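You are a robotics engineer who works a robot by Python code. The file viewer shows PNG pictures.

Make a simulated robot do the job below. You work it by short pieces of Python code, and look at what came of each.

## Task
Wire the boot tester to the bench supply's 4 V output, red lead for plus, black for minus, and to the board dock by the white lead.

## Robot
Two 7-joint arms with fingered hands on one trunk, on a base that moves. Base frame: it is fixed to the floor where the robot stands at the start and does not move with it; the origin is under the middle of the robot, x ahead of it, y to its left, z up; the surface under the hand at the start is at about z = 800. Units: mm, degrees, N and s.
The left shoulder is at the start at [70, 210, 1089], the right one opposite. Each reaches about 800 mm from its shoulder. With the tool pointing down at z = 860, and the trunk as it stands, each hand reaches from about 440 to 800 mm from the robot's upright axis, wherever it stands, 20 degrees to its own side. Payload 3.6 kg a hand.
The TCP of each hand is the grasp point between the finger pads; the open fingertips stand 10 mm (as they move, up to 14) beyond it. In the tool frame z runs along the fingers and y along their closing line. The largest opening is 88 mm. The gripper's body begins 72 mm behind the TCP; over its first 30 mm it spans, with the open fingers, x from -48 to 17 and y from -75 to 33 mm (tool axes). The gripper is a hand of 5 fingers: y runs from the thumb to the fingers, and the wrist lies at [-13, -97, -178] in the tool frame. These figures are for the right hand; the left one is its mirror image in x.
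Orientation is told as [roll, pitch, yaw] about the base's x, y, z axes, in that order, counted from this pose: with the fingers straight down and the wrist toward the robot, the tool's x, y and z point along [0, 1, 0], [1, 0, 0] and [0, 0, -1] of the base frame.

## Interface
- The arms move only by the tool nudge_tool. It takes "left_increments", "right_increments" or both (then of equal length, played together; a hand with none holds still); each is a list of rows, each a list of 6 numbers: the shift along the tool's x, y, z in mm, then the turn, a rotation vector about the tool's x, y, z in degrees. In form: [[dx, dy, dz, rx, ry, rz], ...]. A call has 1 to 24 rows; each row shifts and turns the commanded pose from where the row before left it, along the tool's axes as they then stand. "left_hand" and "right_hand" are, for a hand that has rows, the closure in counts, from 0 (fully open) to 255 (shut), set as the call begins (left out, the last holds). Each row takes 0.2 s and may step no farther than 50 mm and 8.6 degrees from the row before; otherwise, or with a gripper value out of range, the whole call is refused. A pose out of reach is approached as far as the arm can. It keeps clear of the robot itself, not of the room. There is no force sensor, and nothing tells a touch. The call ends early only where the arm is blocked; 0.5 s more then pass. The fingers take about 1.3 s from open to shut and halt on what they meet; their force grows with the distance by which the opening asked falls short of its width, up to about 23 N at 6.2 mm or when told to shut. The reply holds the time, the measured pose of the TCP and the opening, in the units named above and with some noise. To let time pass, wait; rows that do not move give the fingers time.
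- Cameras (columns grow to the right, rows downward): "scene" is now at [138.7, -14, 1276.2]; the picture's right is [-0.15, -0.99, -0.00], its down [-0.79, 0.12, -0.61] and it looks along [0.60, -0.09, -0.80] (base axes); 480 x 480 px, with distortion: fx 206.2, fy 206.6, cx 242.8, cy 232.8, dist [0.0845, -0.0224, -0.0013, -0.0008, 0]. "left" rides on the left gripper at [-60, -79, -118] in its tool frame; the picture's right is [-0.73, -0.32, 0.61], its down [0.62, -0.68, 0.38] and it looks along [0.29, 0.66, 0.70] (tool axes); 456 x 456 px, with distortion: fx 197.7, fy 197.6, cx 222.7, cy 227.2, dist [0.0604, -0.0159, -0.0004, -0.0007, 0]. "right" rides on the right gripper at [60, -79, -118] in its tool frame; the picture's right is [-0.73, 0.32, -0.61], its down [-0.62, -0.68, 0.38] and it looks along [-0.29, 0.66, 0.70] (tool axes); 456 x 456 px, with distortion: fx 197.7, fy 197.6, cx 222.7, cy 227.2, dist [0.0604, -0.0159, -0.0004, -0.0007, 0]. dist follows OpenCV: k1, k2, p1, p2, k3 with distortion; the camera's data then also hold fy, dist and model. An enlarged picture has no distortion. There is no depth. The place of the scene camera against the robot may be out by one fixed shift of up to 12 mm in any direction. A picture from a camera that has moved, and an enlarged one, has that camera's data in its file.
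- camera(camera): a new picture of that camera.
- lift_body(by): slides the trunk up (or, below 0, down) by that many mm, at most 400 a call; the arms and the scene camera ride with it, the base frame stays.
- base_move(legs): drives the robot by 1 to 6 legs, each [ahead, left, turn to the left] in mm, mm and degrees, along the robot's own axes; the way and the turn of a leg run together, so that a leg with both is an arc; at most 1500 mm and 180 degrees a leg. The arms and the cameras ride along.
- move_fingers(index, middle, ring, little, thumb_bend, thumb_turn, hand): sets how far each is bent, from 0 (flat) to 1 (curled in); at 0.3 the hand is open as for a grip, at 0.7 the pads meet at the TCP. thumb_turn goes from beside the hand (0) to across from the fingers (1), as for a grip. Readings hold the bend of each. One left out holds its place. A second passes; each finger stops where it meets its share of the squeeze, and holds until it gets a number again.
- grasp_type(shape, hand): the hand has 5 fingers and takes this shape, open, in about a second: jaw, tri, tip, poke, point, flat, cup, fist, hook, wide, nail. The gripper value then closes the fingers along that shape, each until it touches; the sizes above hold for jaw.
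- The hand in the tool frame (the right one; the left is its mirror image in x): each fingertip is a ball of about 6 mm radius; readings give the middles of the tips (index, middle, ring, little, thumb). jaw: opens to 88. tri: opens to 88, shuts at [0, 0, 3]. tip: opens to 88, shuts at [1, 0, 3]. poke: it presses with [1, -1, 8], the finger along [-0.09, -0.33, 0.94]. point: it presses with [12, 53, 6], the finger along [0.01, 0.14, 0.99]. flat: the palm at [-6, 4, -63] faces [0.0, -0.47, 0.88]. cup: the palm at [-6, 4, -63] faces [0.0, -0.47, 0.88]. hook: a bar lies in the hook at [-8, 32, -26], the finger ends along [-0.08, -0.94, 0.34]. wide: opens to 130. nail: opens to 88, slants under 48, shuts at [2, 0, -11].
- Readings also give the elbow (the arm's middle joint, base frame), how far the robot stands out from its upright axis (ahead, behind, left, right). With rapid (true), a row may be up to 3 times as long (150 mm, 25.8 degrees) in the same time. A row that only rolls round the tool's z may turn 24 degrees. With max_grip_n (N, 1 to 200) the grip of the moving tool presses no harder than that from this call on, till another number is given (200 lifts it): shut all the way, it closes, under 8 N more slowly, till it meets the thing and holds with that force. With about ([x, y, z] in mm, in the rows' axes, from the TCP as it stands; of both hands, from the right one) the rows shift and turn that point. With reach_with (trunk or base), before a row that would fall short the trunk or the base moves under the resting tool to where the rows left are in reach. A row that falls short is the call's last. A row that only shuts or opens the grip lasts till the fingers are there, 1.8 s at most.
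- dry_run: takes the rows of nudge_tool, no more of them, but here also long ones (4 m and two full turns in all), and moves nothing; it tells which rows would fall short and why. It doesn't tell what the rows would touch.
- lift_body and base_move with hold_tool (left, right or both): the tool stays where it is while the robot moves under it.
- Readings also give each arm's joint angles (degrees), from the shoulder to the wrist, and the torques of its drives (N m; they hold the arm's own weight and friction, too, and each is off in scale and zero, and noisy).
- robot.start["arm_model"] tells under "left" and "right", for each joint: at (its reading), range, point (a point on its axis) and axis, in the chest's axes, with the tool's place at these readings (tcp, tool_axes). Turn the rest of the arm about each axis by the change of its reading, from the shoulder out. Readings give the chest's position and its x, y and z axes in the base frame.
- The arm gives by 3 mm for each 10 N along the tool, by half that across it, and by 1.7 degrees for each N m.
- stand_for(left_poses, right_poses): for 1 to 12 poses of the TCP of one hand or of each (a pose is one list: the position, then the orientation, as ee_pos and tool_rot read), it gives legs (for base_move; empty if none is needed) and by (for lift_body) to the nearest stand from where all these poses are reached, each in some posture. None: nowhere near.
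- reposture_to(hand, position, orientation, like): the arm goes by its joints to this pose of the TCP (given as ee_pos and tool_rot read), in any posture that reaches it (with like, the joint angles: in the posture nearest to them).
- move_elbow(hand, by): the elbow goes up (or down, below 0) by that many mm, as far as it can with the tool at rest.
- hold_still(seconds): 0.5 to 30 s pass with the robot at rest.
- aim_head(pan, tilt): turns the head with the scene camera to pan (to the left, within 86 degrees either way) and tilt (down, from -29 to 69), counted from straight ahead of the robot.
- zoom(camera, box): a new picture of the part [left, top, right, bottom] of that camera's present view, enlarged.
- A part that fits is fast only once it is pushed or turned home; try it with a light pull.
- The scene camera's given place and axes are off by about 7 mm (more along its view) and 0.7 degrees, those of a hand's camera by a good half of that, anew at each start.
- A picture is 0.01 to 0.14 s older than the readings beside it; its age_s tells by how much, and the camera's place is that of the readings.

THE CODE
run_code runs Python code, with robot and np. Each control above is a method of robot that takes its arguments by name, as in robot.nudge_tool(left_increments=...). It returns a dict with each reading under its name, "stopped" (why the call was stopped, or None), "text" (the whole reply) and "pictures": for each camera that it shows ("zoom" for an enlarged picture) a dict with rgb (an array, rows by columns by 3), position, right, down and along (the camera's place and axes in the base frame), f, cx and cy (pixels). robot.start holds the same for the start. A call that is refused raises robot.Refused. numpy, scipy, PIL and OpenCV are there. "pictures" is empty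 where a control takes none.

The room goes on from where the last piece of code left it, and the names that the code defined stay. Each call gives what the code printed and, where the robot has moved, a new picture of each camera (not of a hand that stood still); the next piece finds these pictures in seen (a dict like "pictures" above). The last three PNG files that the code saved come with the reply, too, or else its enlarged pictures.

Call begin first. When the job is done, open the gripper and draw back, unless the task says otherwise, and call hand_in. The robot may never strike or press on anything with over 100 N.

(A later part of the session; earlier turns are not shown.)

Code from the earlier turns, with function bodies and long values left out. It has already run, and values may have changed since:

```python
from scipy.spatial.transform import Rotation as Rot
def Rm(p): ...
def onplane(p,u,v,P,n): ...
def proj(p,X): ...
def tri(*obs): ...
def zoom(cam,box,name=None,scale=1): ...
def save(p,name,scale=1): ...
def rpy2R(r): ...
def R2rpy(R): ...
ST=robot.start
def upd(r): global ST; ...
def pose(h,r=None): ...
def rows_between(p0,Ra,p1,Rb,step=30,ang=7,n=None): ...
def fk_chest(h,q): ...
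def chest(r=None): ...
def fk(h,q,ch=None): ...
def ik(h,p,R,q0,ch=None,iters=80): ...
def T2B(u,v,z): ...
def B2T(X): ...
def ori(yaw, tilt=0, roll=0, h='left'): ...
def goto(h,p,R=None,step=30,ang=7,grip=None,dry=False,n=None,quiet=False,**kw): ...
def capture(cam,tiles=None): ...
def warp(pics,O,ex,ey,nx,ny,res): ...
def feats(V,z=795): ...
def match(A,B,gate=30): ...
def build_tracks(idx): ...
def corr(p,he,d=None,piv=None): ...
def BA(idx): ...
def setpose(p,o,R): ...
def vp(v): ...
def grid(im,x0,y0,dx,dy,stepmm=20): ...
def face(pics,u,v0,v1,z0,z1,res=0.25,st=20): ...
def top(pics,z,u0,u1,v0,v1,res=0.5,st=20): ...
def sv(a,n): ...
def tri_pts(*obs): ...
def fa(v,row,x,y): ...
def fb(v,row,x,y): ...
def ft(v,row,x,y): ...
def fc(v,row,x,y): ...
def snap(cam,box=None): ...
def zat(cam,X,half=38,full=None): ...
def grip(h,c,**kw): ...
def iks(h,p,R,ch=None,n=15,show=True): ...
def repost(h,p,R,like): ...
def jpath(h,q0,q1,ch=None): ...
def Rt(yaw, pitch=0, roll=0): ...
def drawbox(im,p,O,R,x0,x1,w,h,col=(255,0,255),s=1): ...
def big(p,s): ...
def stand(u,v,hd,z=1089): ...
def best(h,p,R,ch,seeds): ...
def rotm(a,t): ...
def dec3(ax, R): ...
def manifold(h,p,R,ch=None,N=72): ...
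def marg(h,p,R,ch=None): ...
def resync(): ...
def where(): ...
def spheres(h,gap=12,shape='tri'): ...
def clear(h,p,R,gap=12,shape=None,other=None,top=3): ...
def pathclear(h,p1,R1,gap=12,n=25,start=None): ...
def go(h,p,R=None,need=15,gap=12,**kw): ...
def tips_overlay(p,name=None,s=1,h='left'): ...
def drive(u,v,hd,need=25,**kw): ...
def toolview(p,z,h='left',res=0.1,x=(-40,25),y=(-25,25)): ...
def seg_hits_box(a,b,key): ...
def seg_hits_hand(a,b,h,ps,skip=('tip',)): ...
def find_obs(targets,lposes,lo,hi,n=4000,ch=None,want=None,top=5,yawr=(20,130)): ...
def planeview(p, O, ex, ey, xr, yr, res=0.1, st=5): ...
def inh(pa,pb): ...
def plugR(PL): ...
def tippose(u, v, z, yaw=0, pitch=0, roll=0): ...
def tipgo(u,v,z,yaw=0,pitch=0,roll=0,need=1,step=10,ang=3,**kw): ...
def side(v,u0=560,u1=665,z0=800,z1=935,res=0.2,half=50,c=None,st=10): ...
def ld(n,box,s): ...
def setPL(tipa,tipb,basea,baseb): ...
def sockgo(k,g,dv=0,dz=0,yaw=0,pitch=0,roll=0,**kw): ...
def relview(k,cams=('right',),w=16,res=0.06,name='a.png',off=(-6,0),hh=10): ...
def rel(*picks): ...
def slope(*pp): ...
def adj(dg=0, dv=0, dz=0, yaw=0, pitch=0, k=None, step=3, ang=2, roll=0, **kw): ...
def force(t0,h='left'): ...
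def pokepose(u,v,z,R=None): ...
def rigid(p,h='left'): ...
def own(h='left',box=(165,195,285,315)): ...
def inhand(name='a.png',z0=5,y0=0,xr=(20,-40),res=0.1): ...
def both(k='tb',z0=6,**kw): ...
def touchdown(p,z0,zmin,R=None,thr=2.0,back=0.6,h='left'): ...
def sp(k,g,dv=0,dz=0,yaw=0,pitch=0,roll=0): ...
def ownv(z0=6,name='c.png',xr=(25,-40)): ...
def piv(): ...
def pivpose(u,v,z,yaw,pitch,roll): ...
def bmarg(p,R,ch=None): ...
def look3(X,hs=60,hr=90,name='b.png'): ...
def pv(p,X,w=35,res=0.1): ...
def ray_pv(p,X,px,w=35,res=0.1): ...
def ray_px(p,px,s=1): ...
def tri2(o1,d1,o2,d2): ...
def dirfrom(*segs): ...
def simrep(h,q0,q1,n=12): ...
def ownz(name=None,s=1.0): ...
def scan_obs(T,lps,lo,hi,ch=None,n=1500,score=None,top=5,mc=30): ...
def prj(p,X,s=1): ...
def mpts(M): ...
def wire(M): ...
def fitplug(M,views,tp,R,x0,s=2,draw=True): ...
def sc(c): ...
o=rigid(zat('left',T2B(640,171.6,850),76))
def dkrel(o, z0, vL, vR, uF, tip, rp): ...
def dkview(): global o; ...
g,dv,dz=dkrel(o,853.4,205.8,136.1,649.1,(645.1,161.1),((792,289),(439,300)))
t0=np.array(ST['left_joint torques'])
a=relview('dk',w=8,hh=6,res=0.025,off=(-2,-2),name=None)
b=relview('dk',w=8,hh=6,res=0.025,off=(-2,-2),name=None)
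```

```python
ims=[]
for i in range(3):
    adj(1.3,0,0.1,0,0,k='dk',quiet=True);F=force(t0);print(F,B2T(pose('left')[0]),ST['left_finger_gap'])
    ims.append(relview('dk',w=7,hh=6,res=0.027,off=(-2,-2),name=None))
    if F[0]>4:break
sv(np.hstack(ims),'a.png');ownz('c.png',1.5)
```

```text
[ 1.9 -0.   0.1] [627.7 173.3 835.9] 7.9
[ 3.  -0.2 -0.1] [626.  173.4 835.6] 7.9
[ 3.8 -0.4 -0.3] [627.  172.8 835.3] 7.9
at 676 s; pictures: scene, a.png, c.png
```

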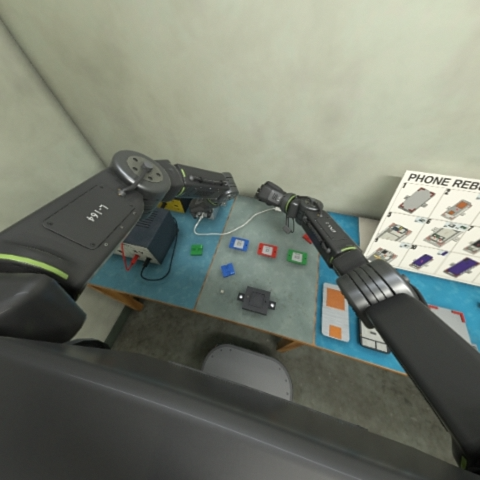

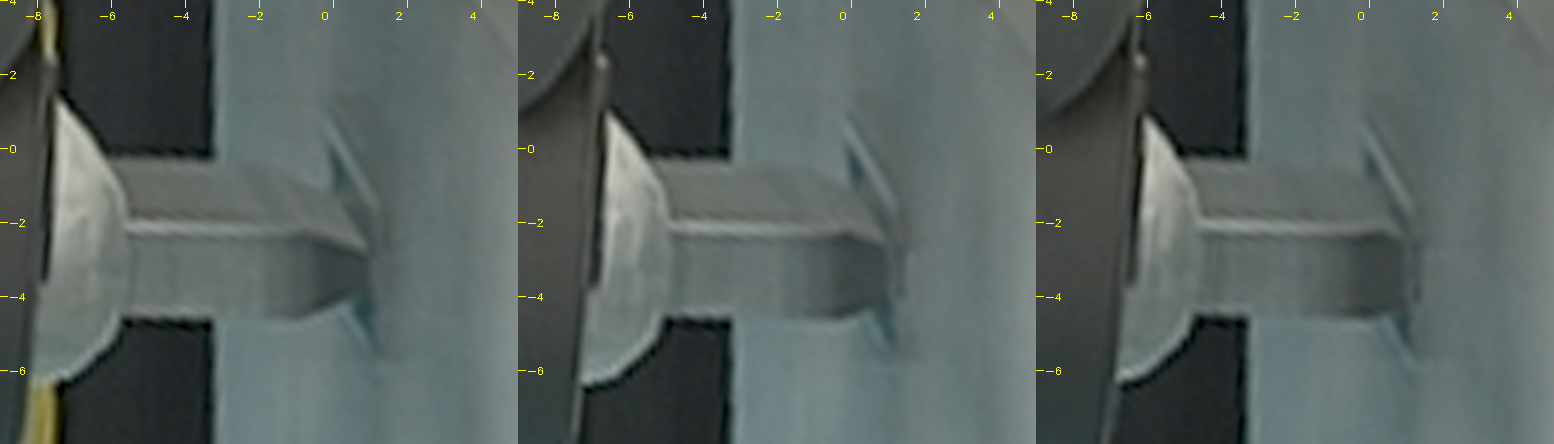

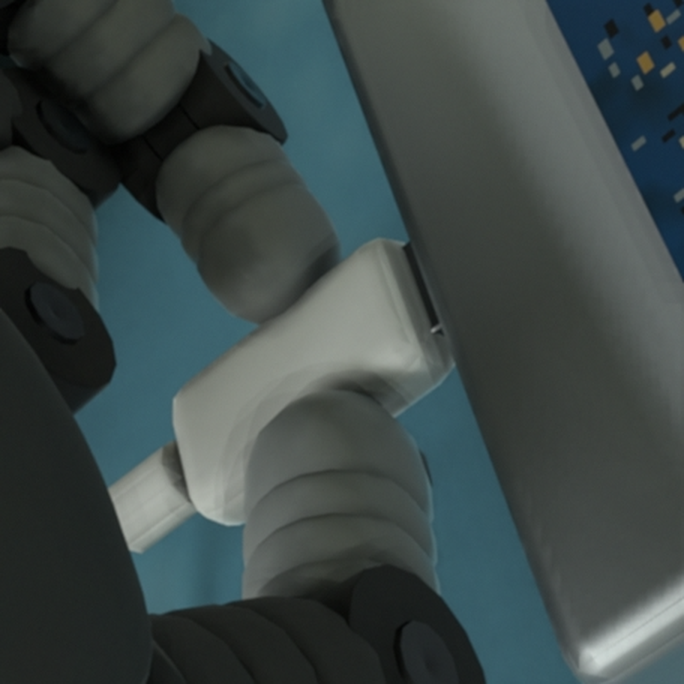

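```python
r=upd(robot.nudge_tool(left_increments=[[0]*6]*2,left_hand=255,max_grip_n=16));print(ST['left_finger_gap'],force(t0))
ims=[]
for i in range(3):
    adj(1.4,0,0.05,0,0,k='dk',quiet=True);F=force(t0);print(F,B2T(pose('left')[0]),ST['left_finger_gap'])
    ims.append(relview('dk',w=7,hh=6,res=0.027,off=(-2,-2),name=None))
    if F[0]>9:break
sv(np.hstack(ims),'a.png');ownz('c.png',1.5)
```

```text
7.5 [ 3.7 -0.3 -0.5]
[ 5.3 -0.7 -0.9] [629.6 174.1 836.1] 6.7
[ 6.6 -1.  -0.8] [630.4 173.1 835.4] 6.7
[ 7.3 -1.2 -0.6] [632.  172.9 835.3] 6.7
at 678 s; pictures: scene, a.png, c.png
```

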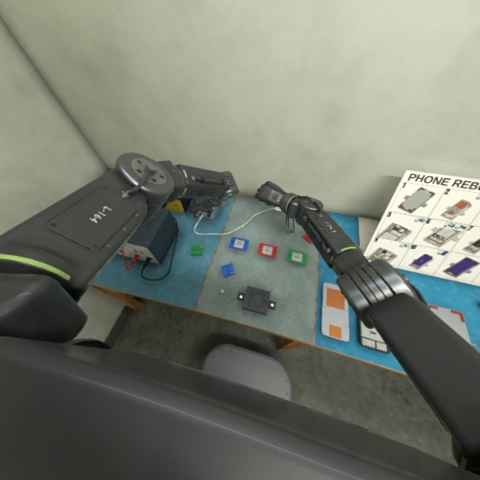

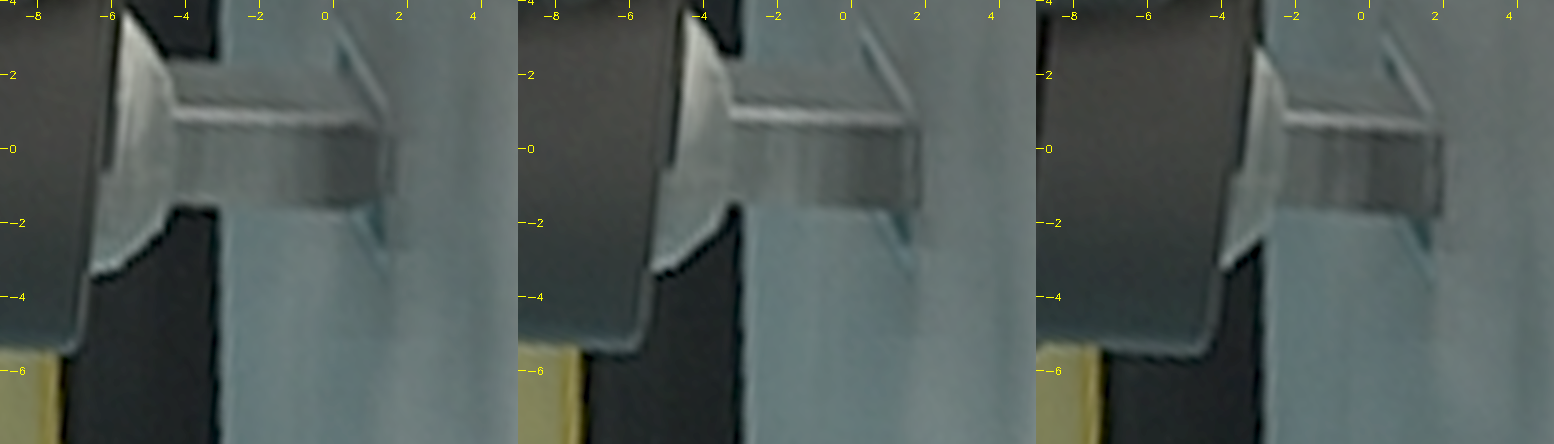

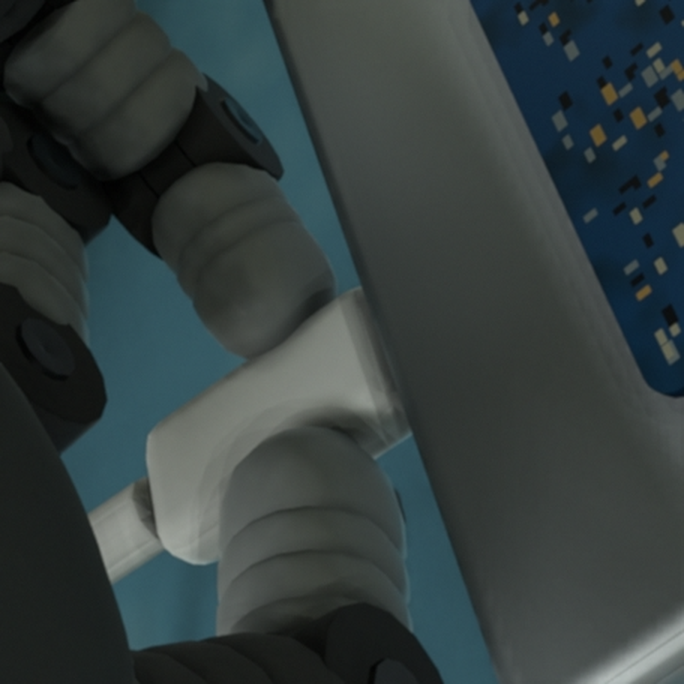

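```python
ims=[]
for i in range(3):
    adj(1.5,0,0,0,-0.8,k='dk',quiet=True);F=force(t0);print(F,B2T(pose('left')[0]),ST['left_finger_gap'])
    ims.append(relview('dk',w=7,hh=7,res=0.027,off=(-2,-1),name=None))
    if F[0]>13:break
sv(np.hstack(ims),'a.png');ownz('c.png',1.5)
```

```text
[ 9.9  0.2 -1.5] [632.2 173.6 835.7] 6.7
[11.2 -0.9 -0. ] [632.7 173.4 835.5] 6.6
[11.1 -0.8 -0.8] [635.2 172.5 833.9] 6.4
at 679 s; pictures: scene, left, a.png, c.png
```

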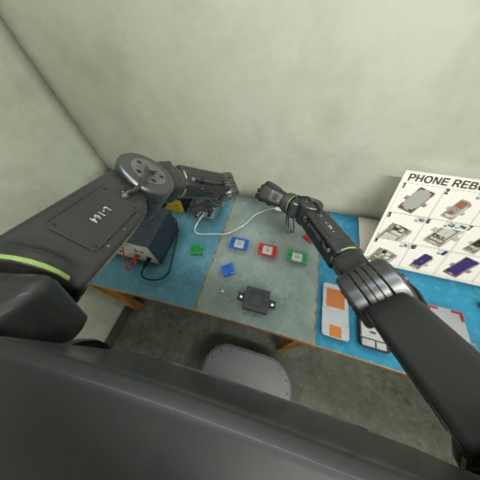

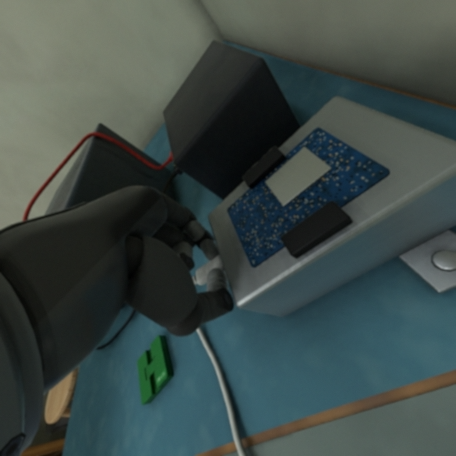

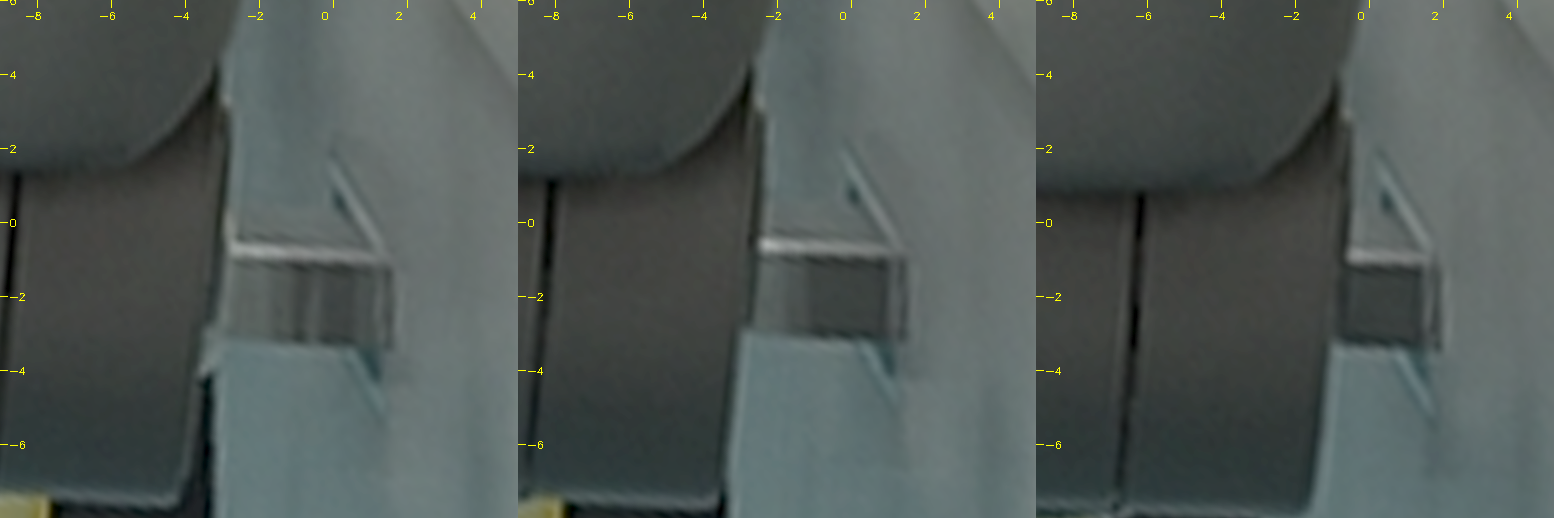

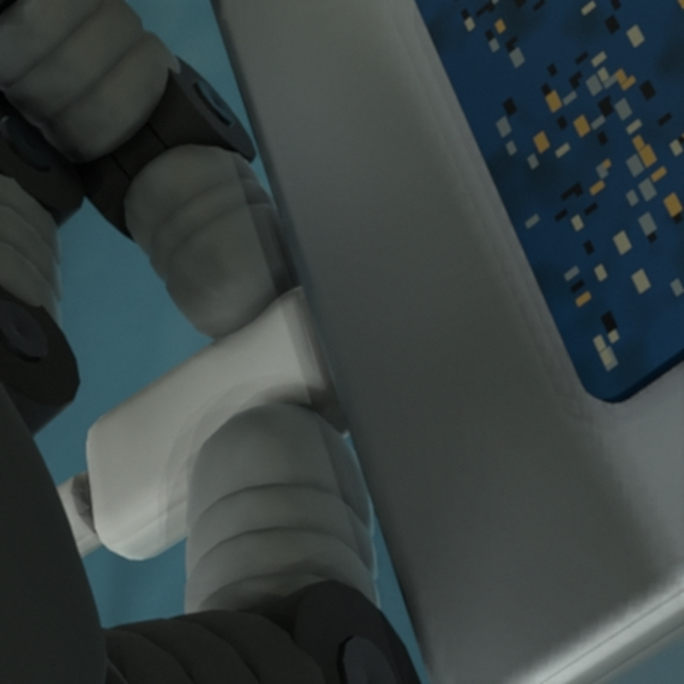

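```python
for i in range(8):
    adj(-1.6,0,0,0,0,k='dk',quiet=True);F=force(t0);print(F,B2T(pose('left')[0]))
    if F[0]<2:break
r=upd(robot.nudge_tool(left_increments=[[0]*6]*4,left_hand=255,max_grip_n=2));print(ST['left_finger_gap'],force(t0),ST['left_fingertips'])
ims=[];oz=[ownz()]
for i in range(2):
    adj(-3,0,0,0,0,k='dk',step=1.5,quiet=True);F=force(t0);print(F,B2T(pose('left')[0]),ST['left_finger_gap'])
    ims.append(relview('dk',w=8,hh=7,res=0.027,off=(-4,-1),name=None));oz.append(ownz())
    if F[0]<-3:break
sv(np.hstack(ims),'a.png');sv(np.hstack(oz),'c.png')
```

```text
[ 7.4 -0.1 -0.3] [635.  172.5 834. ]
[5.3 0.1 0.4] [633.9 172.4 834.8]
[2.7 0.3 1.8] [634.1 172.6 834.5]
[-0.1  0.8  0.9] [632.5 171.5 832.5]
7.4 [-0.8  0.6 -0.3] [[-3.7, 8.2, -9.9], [7.1, -3.6, -45.5], [21.6, -5.3, -50.8], [29.9, -6.1, -56.2], [-2.1, -12.8, -10.7]]
[-3.   0.4  0.8] [629.7 171.5 834.6] 7.9
at 684 s; pictures: scene, left, a.png, c.png
```

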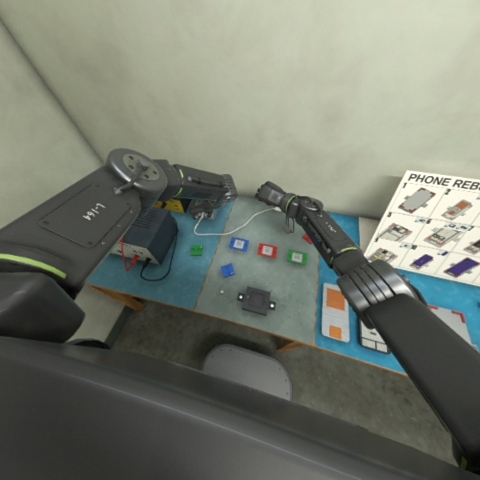

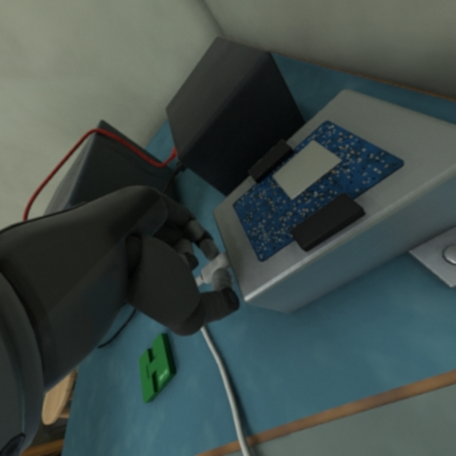

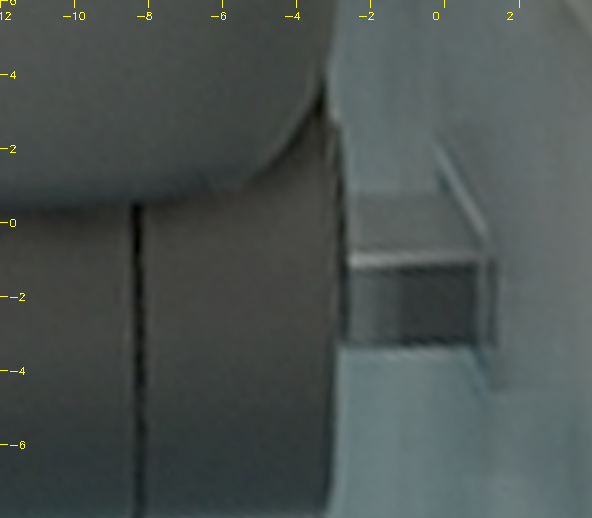

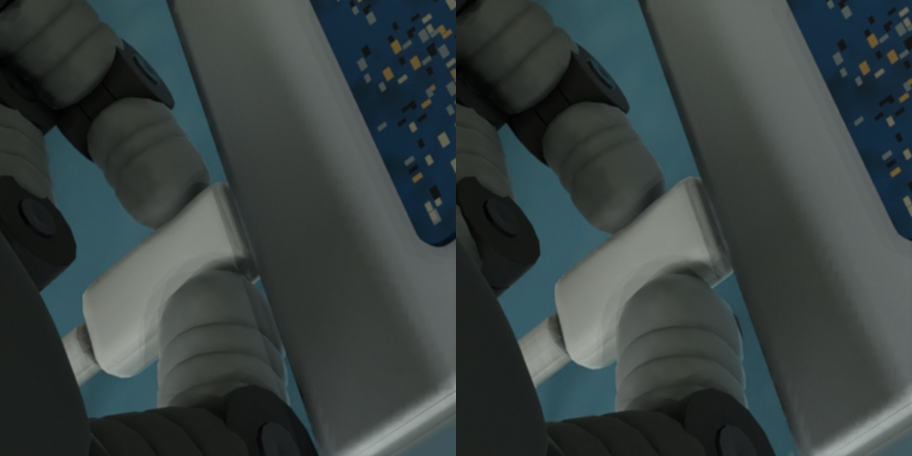

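```python
r=upd(robot.nudge_tool(left_increments=[[0]*6]*2,left_hand=255,max_grip_n=16))
for i in range(6):
    adj(1.5,0,0,0,0,k='dk',quiet=True);F=force(t0);print(F,B2T(pose('left')[0]),ST['left_finger_gap'])
    if F[0]>7:break
for i in range(6):
    adj(-1.3,0,0,0,0,k='dk',quiet=True);F=force(t0);print(F,B2T(pose('left')[0]))
    if F[0]<2.2:break
oz=[ownz()];ims=[relview('dk',w=8,hh=7,res=0.027,off=(-4,-1),name=None)]
grip('left',218);print(force(t0))
oz.append(ownz());ims.append(relview('dk',w=8,hh=7,res=0.027,off=(-4,-1),name=None))
sv(np.hstack(ims),'a.png');sv(np.hstack(oz),'c.png')
```

```text
[1.7 0.4 1.1] [629.9 171.6 834.8] 6.9
[ 3.6 -0.4  1.4] [631.2 173.4 835.7] 7.0
[ 5.9 -0.3  0.4] [631.4 172.7 835.1] 6.9
[ 8.5 -0.1 -0.8] [632.  173.6 834.9] 6.3
[ 5.2 -0.3 -0.2] [631.7 173.4 834.8]
[ 2.8 -0.5  0.4] [631.9 174.8 835. ]
[ 1.7 -0.9  0.8] [631.5 174.6 834.9]
218 gap 11.9 [[-3.0, 11.6, -10.3], [7.9, -1.4, -48.4], [21.3, -4.7, -54.5], [30.0, -3.9, -59.4], [-2.4, -14.6, -11.0]] [0.73, 1.0, 1.0, 1.0, 0.5, 1.0]
[-0.1  0.3  0.5]
at 690 s; pictures: scene, left, a.png, c.png
```

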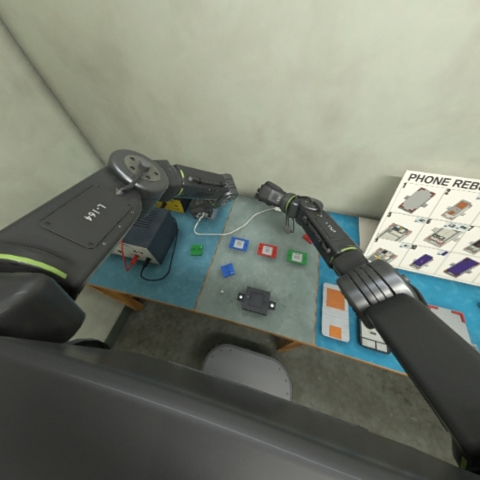

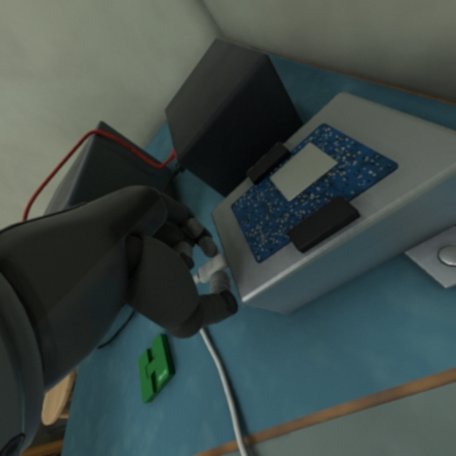

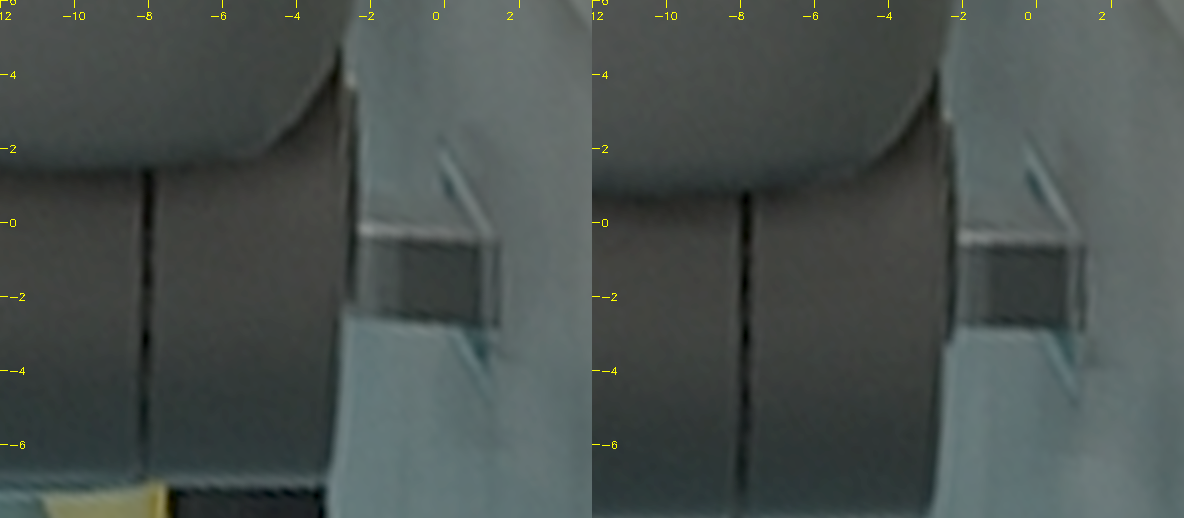

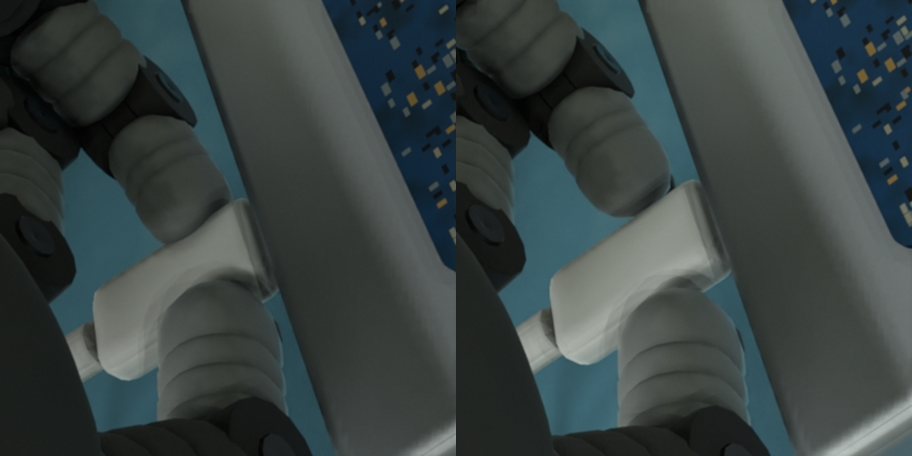

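```python
grip('left',208);oz=[];ims=[]
for i in range(3):
    adj(-6.5,0,0,0,0,k='dk',step=2.2,quiet=True);F=force(t0);print(F,B2T(pose('left')[0]),ST['left_finger_gap'])
    oz.append(ownz())
    if F[0]<-2.5:break
relview('dk',w=22,hh=11,res=0.045,off=(-17,-1));sv(np.hstack(oz),'c.png')
```

```text
208 gap 14.9 [[-2.7, 13.7, -10.1], [7.9, -1.4, -48.4], [21.3, -4.7, -54.5], [30.0, -3.9, -59.4], [-2.1, -13.9, -12.0]] [0.72, 1.0, 1.0, 1.0, 0.5, 1.0]
[-0.1  0.2 -0.1] [625.8 173.4 835.9] 16.4
[-0.7 -0.2  0.9] [618.8 173.1 835.1] 16.4
[-0.8 -0.4  1.3] [610.8 172.2 835.1] 16.4
at 693 s; pictures: scene, left, a.png, c.png
```

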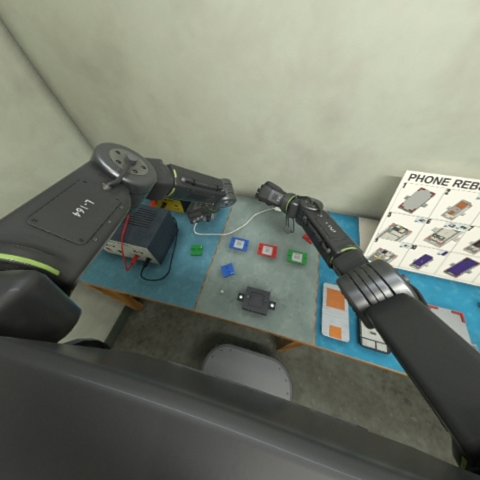

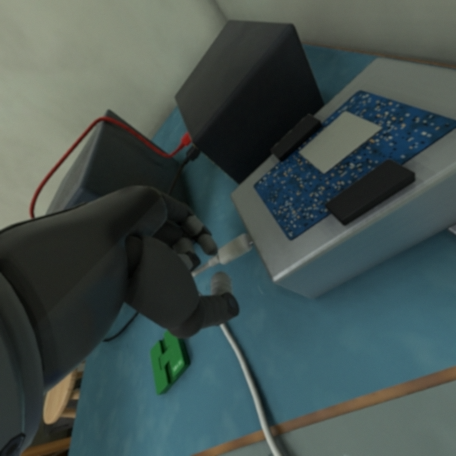

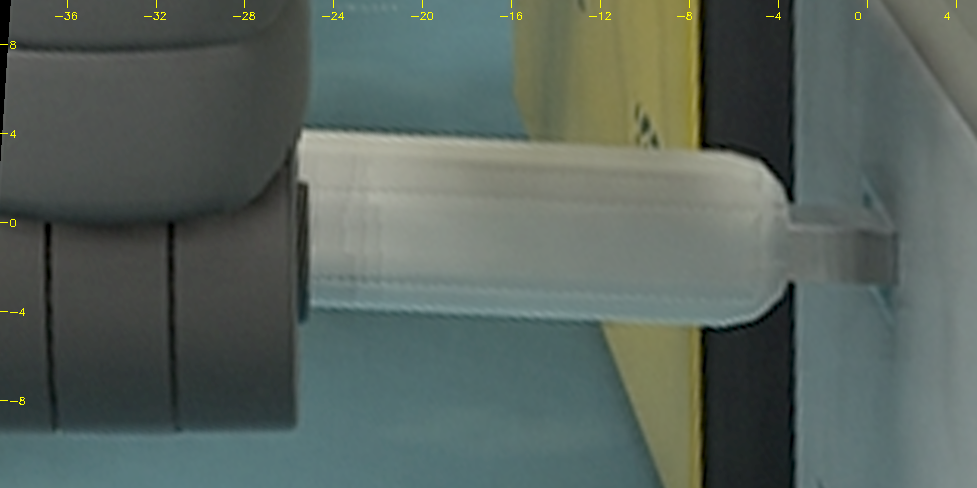

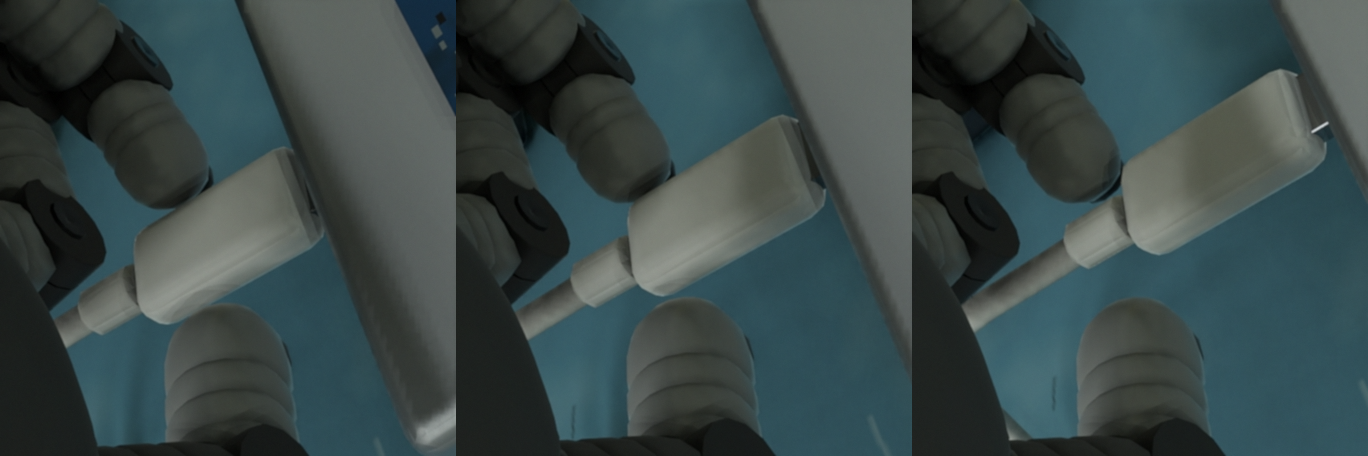

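```python
tp,R=pose('left');z0=-7.5;o=rigid(zat('left',tp+R@np.array([-15,0,z0]),50))
sv(planeview(o,tp+R[:,2]*z0,R[:,0],R[:,1],(22,-42),(20,-20),0.06,2),'c.png');print(ST['left_fingertips'],R2rpy(Rt(0).T@R@plugR(dict(yaw=0,pitch=0,roll=0))) if 0 else Rot.from_matrix(Rt(0).T@R@plugR(dict(yaw=0,pitch=0,roll=0))).as_euler('ZYX',degrees=True))
```

```text
[[-1.7, 13.8, -10.1], [6.5, -2.3, -40.2], [21.5, -6.3, -46.3], [30.7, -7.0, -52.2], [-2.5, -14.8, -10.7]] [2.5 2.1 2.8]
at 693 s; pictures: c.png
```

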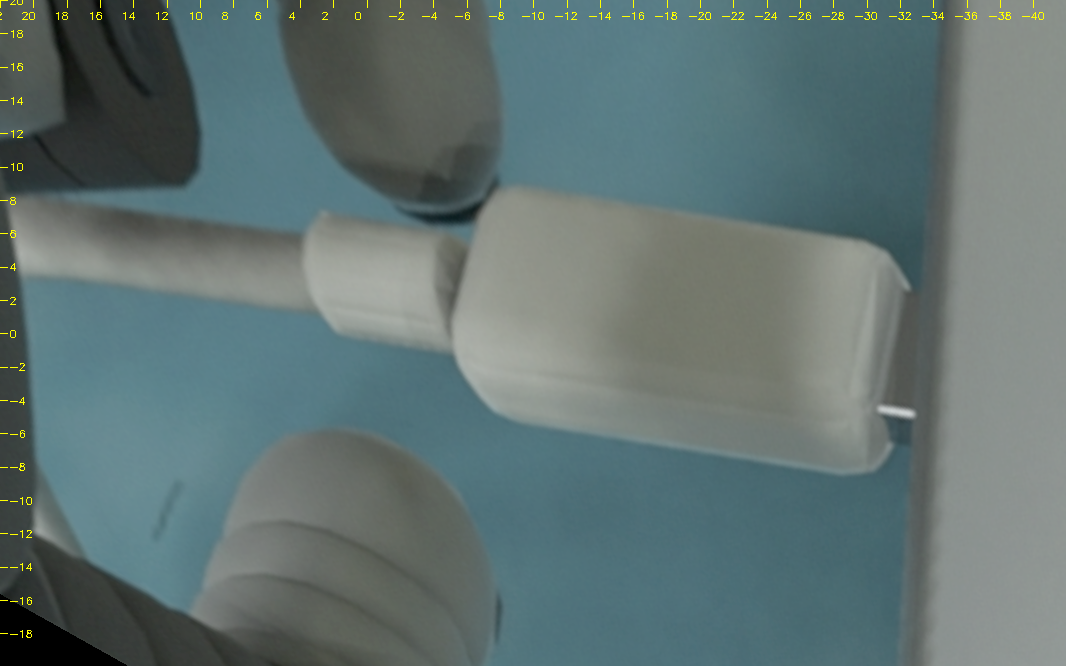

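```python
adj(-2,1.9,-0.5,0,0,k='dk',step=2,quiet=True)
r=upd(robot.nudge_tool(left_increments=[[0]*6],left_hand=255,max_grip_n=6));print(ST['left_finger_gap'],force(t0),ST['left_fingertips'])
def dkv2(name=True):
    tp,R=pose('left');z0=-6.5;o=rigid(zat('left',tp+R@np.array([-15,0,z0]),50))
    A=planeview(o,tp+R[:,2]*z0,R[:,0],R[:,1],(14,-42),(14,-14),0.06,4)
    B=relview('dk',w=21,hh=8,res=0.045,off=(-16,-1),name=None);w=min(A.shape[1],B.shape[1]);im=np.vstack([A[:,:w],B[:,:w]])
    if name:sv(im,'a.png')
    return im
dkv2()
```

```text
2.6 [ 1.3 -0.5  0.1] [[-2.7, 4.5, -9.9], [6.7, -2.8, -44.7], [21.3, -4.7, -51.1], [31.5, -5.5, -55.8], [-2.5, -10.3, -11.8]]
at 696 s; pictures: scene, left, a.png
```

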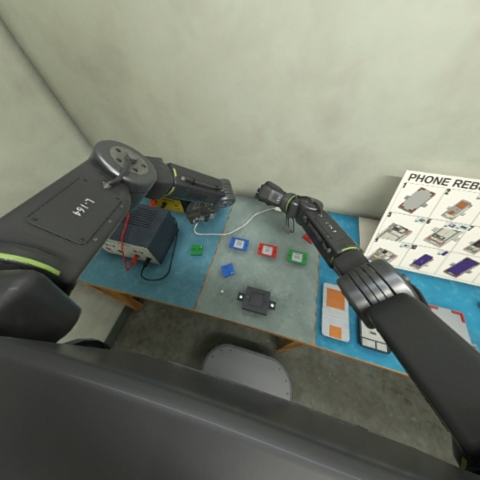

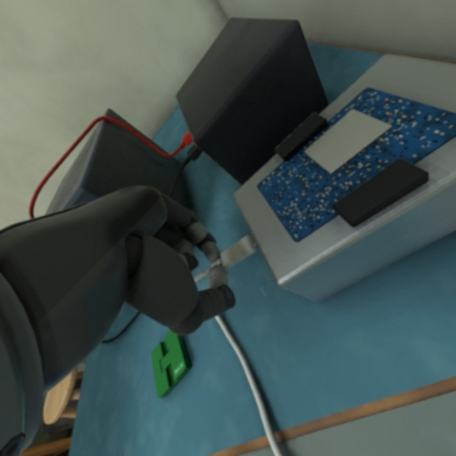

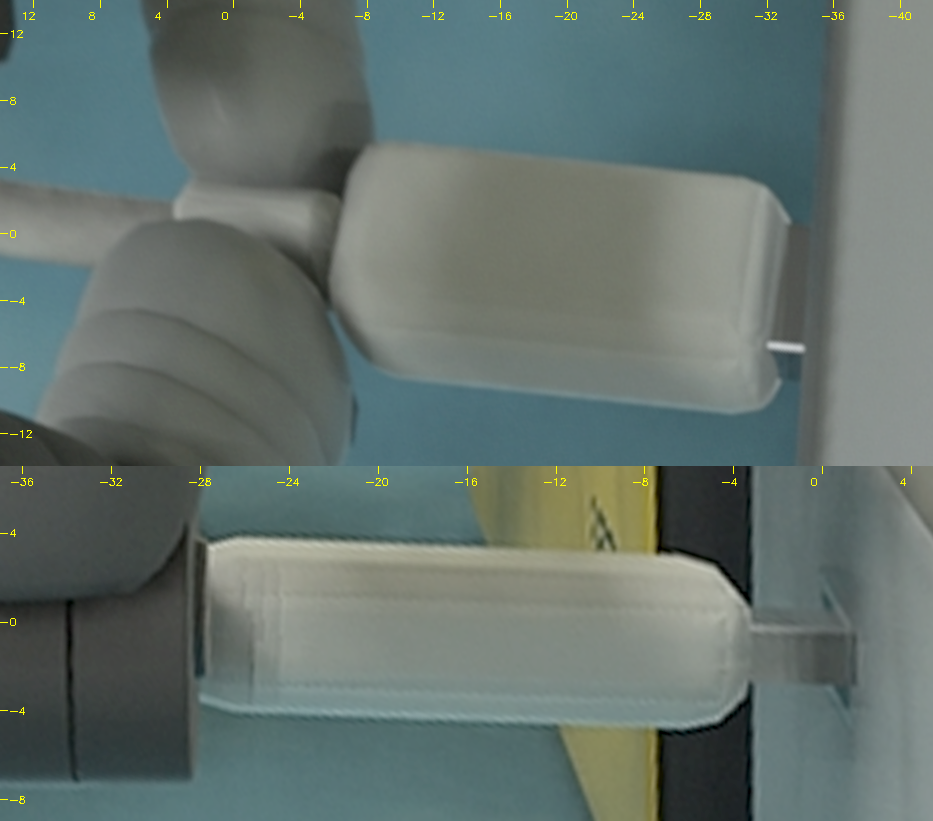

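```python
r=upd(robot.nudge_tool(left_increments=[[0]*6]*2,left_hand=255,max_grip_n=16))
adj(1.0,-0.3,-1.9,0,0,k='dk',step=1,quiet=True);print(force(t0))
ims=[dkv2(False)]
for i in range(4):
    adj(1.6,0,0,0,0,k='dk',quiet=True);F=force(t0);print(F,B2T(pose('left')[0]),ST['left_finger_gap'])
    if F[0]>12:break
ims.append(dkv2(False));sv(np.hstack(ims),'a.png')
```

```text
[ 4.9 -0.7 -1.3]
[ 7.1 -1.6 -0.1] [611.1 174.7 833.1] 0.0
[10.7 -1.5 -0.5] [610.8 174.8 832.3] 0.0
[13.8 -3.1 -0.6] [612.1 176.  831.8] 0.0
at 700 s; pictures: scene, left, a.png
```

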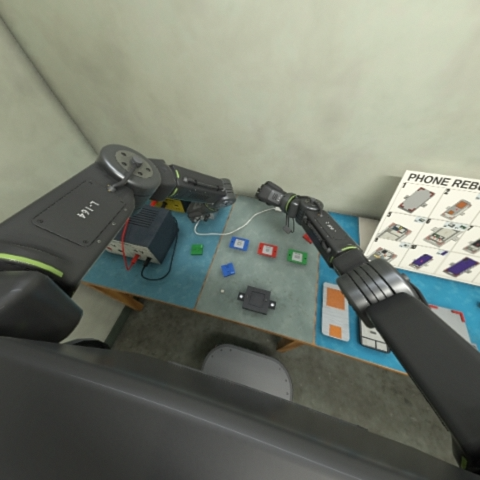

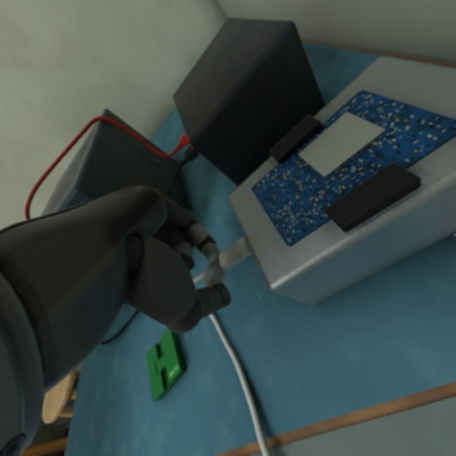

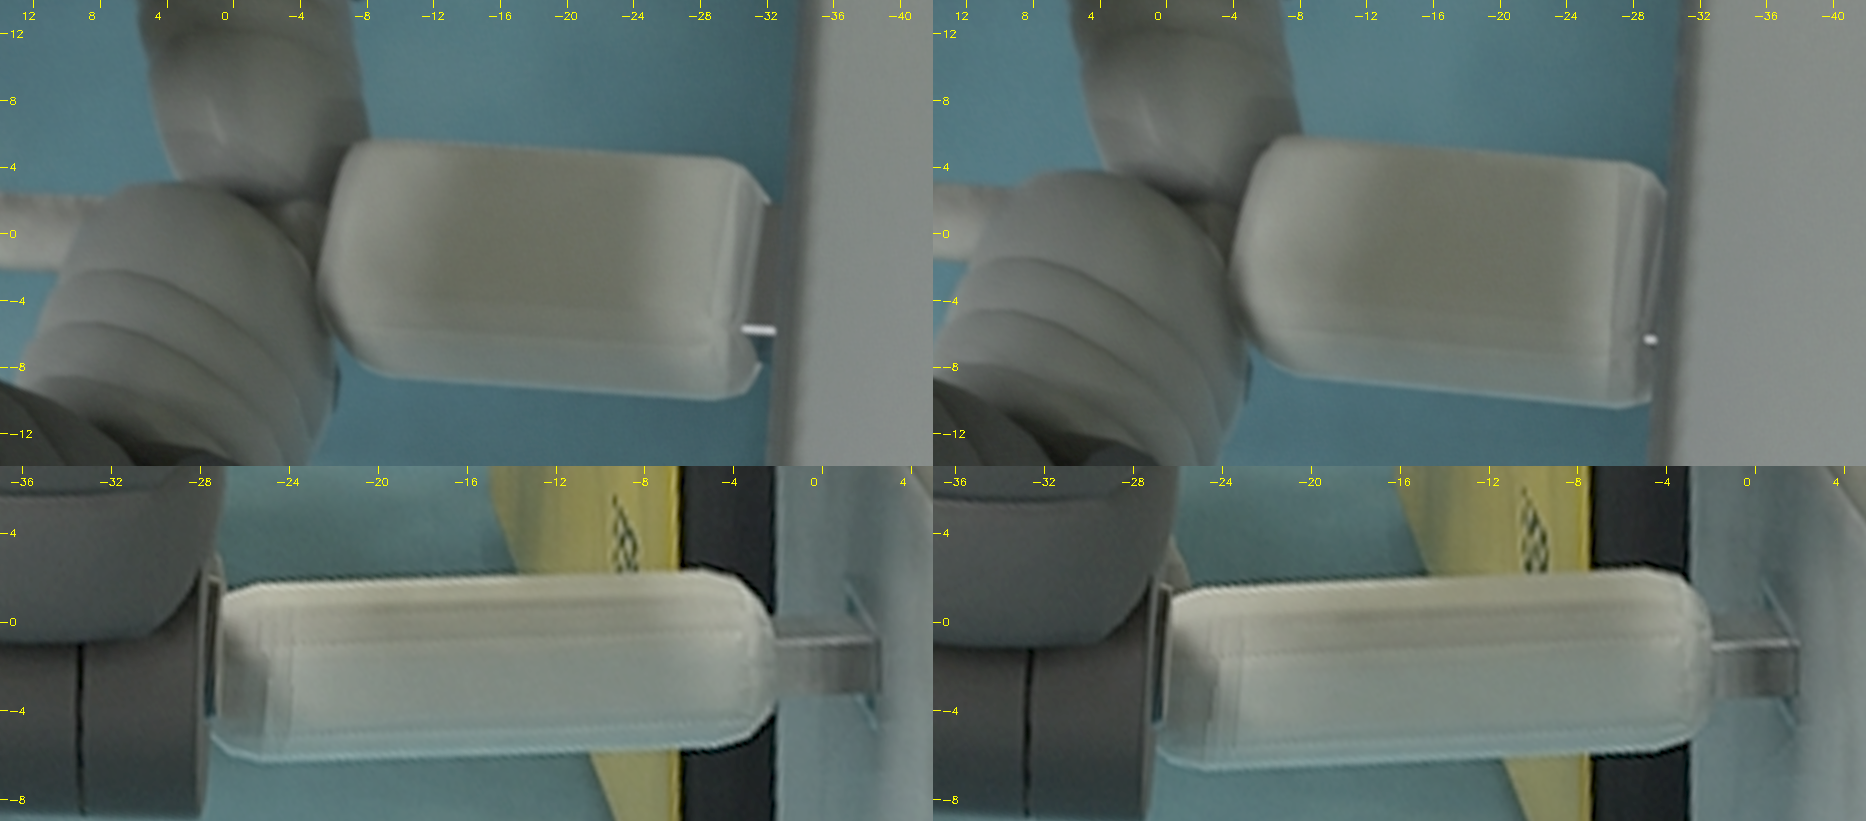

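```python
ims=[];Fp=13.8
for i in range(5):
    adj(1.2,0,0.1,0,0,k='dk',quiet=True);F=force(t0);print(F,B2T(pose('left')[0]),ST['left_finger_gap'])
    ims.append(dkv2(False))
    if F[0]>20.5 or F[0]<Fp-1.5:break
    Fp=F[0]
sv(np.hstack(ims[-2:]),'a.png')
```

```text
[10.6 -2.8 -0.1] [615.7 175.3 833.1] 0.0
at 700 s; pictures: scene, a.png
```

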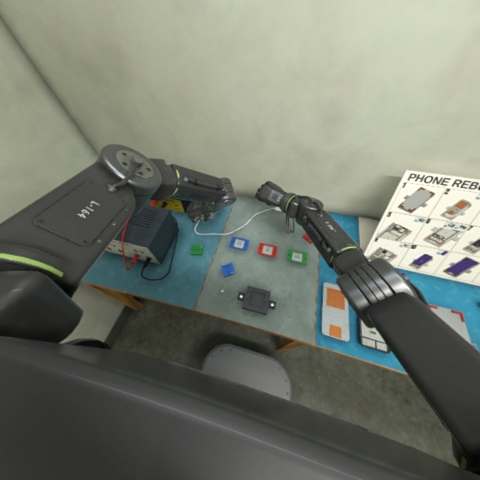

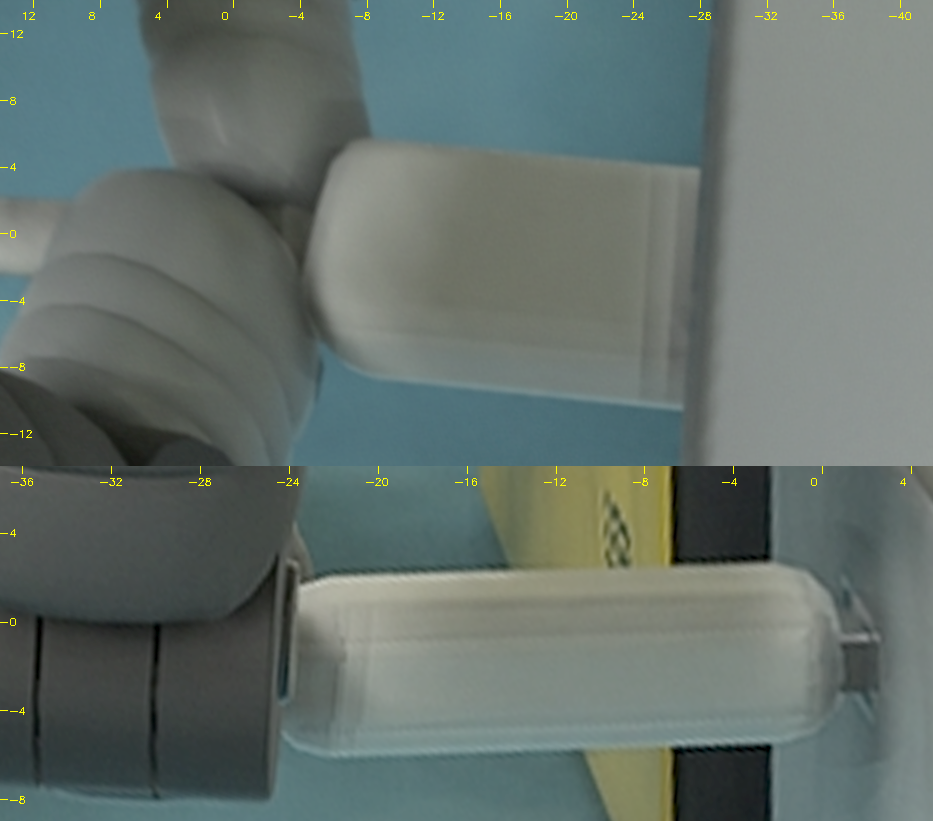

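```python
ims=[]
for i in range(5):
    adj(1.2,0.1,0,0,0,k='dk',quiet=True);F=force(t0);print(F,B2T(pose('left')[0]),ST['left_finger_gap'])
    ims.append(relview('dk',w=5,hh=7,res=0.03,off=(-1,-1),name=None))
    if F[0]>16.5:break
sv(np.hstack(ims),'b.png');dkv2()
```

```text
[11.3 -2.4 -0.5] [615.8 175.4 833.2] 0.0
[14.3 -1.4 -1.3] [616.2 175.6 833.2] 0.0
[17.1 -1.3 -1.2] [615.1 176.6 832.3] 0.0
at 702 s; pictures: scene, b.png, a.png
```

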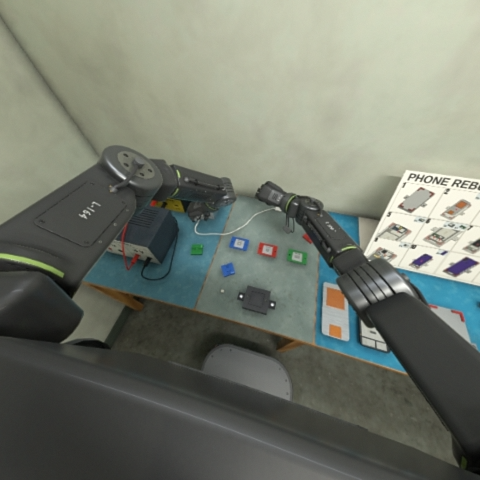

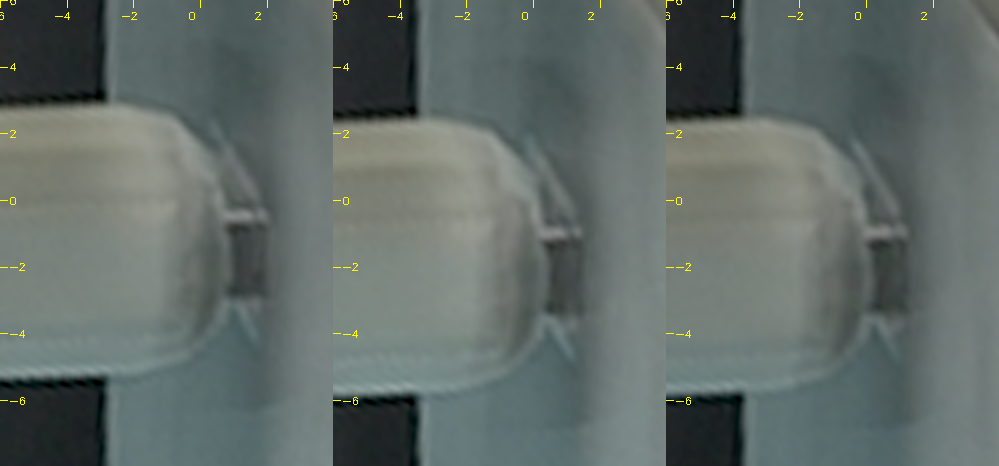

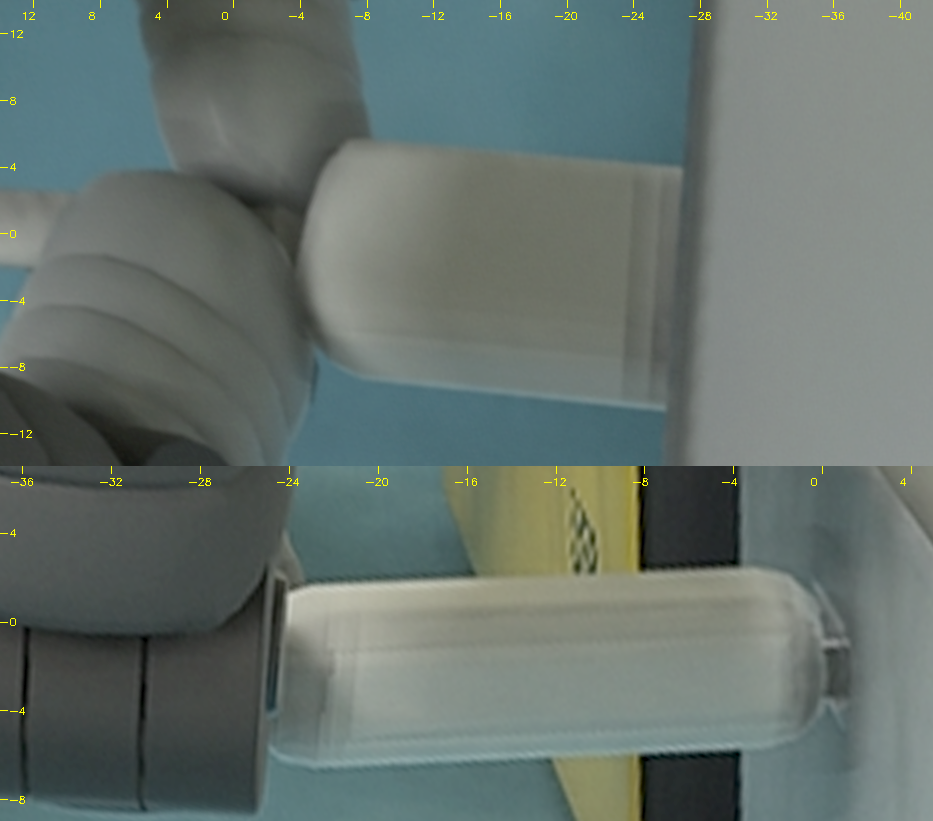

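```python
ims=[]
adj(1.5,0.1,0,0,0,k='dk',quiet=True);F=force(t0);print(F,B2T(pose('left')[0]));ims.append(relview('dk',w=5,hh=7,res=0.03,off=(-1,-1),name=None))
for i in range(14):
    adj(-1.5,0,0,0,0,k='dk',quiet=True);F=force(t0);print(F,B2T(pose('left')[0]))
    if F[0]<-4:break
ims.append(relview('dk',w=5,hh=7,res=0.03,off=(-1,-1),name=None))
adj(2.5,0,0,0,0,k='dk',quiet=True);print(force(t0))
ims.append(relview('dk',w=5,hh=7,res=0.03,off=(-1,-1),name=None))
sv(np.hstack(ims),'b.png')
```

```text
[19.7 -1.9 -1.4] [615.4 176.7 832.2]
[18.5 -1.2 -1.2] [615.4 176.7 832. ]
[14.2 -1.4 -1. ] [614. 175. 833.]
[10.6 -1.8 -0.4] [613.8 174.5 833. ]
[ 6.8 -1.2 -0.5] [615.2 175.4 832.1]
[ 3.8 -0.8 -0.6] [614.9 175.4 832.3]
[ 0.8 -0.3 -1. ] [613.9 175.3 833.5]
[ 1.8 -0.7 -0.6] [612.3 174.3 832.2]
[-4.1 -0.3 -0.2] [611.7 174.9 832.7]
[ 8.3 -2.4 -1.2]
at 708 s; pictures: scene, left, b.png
```

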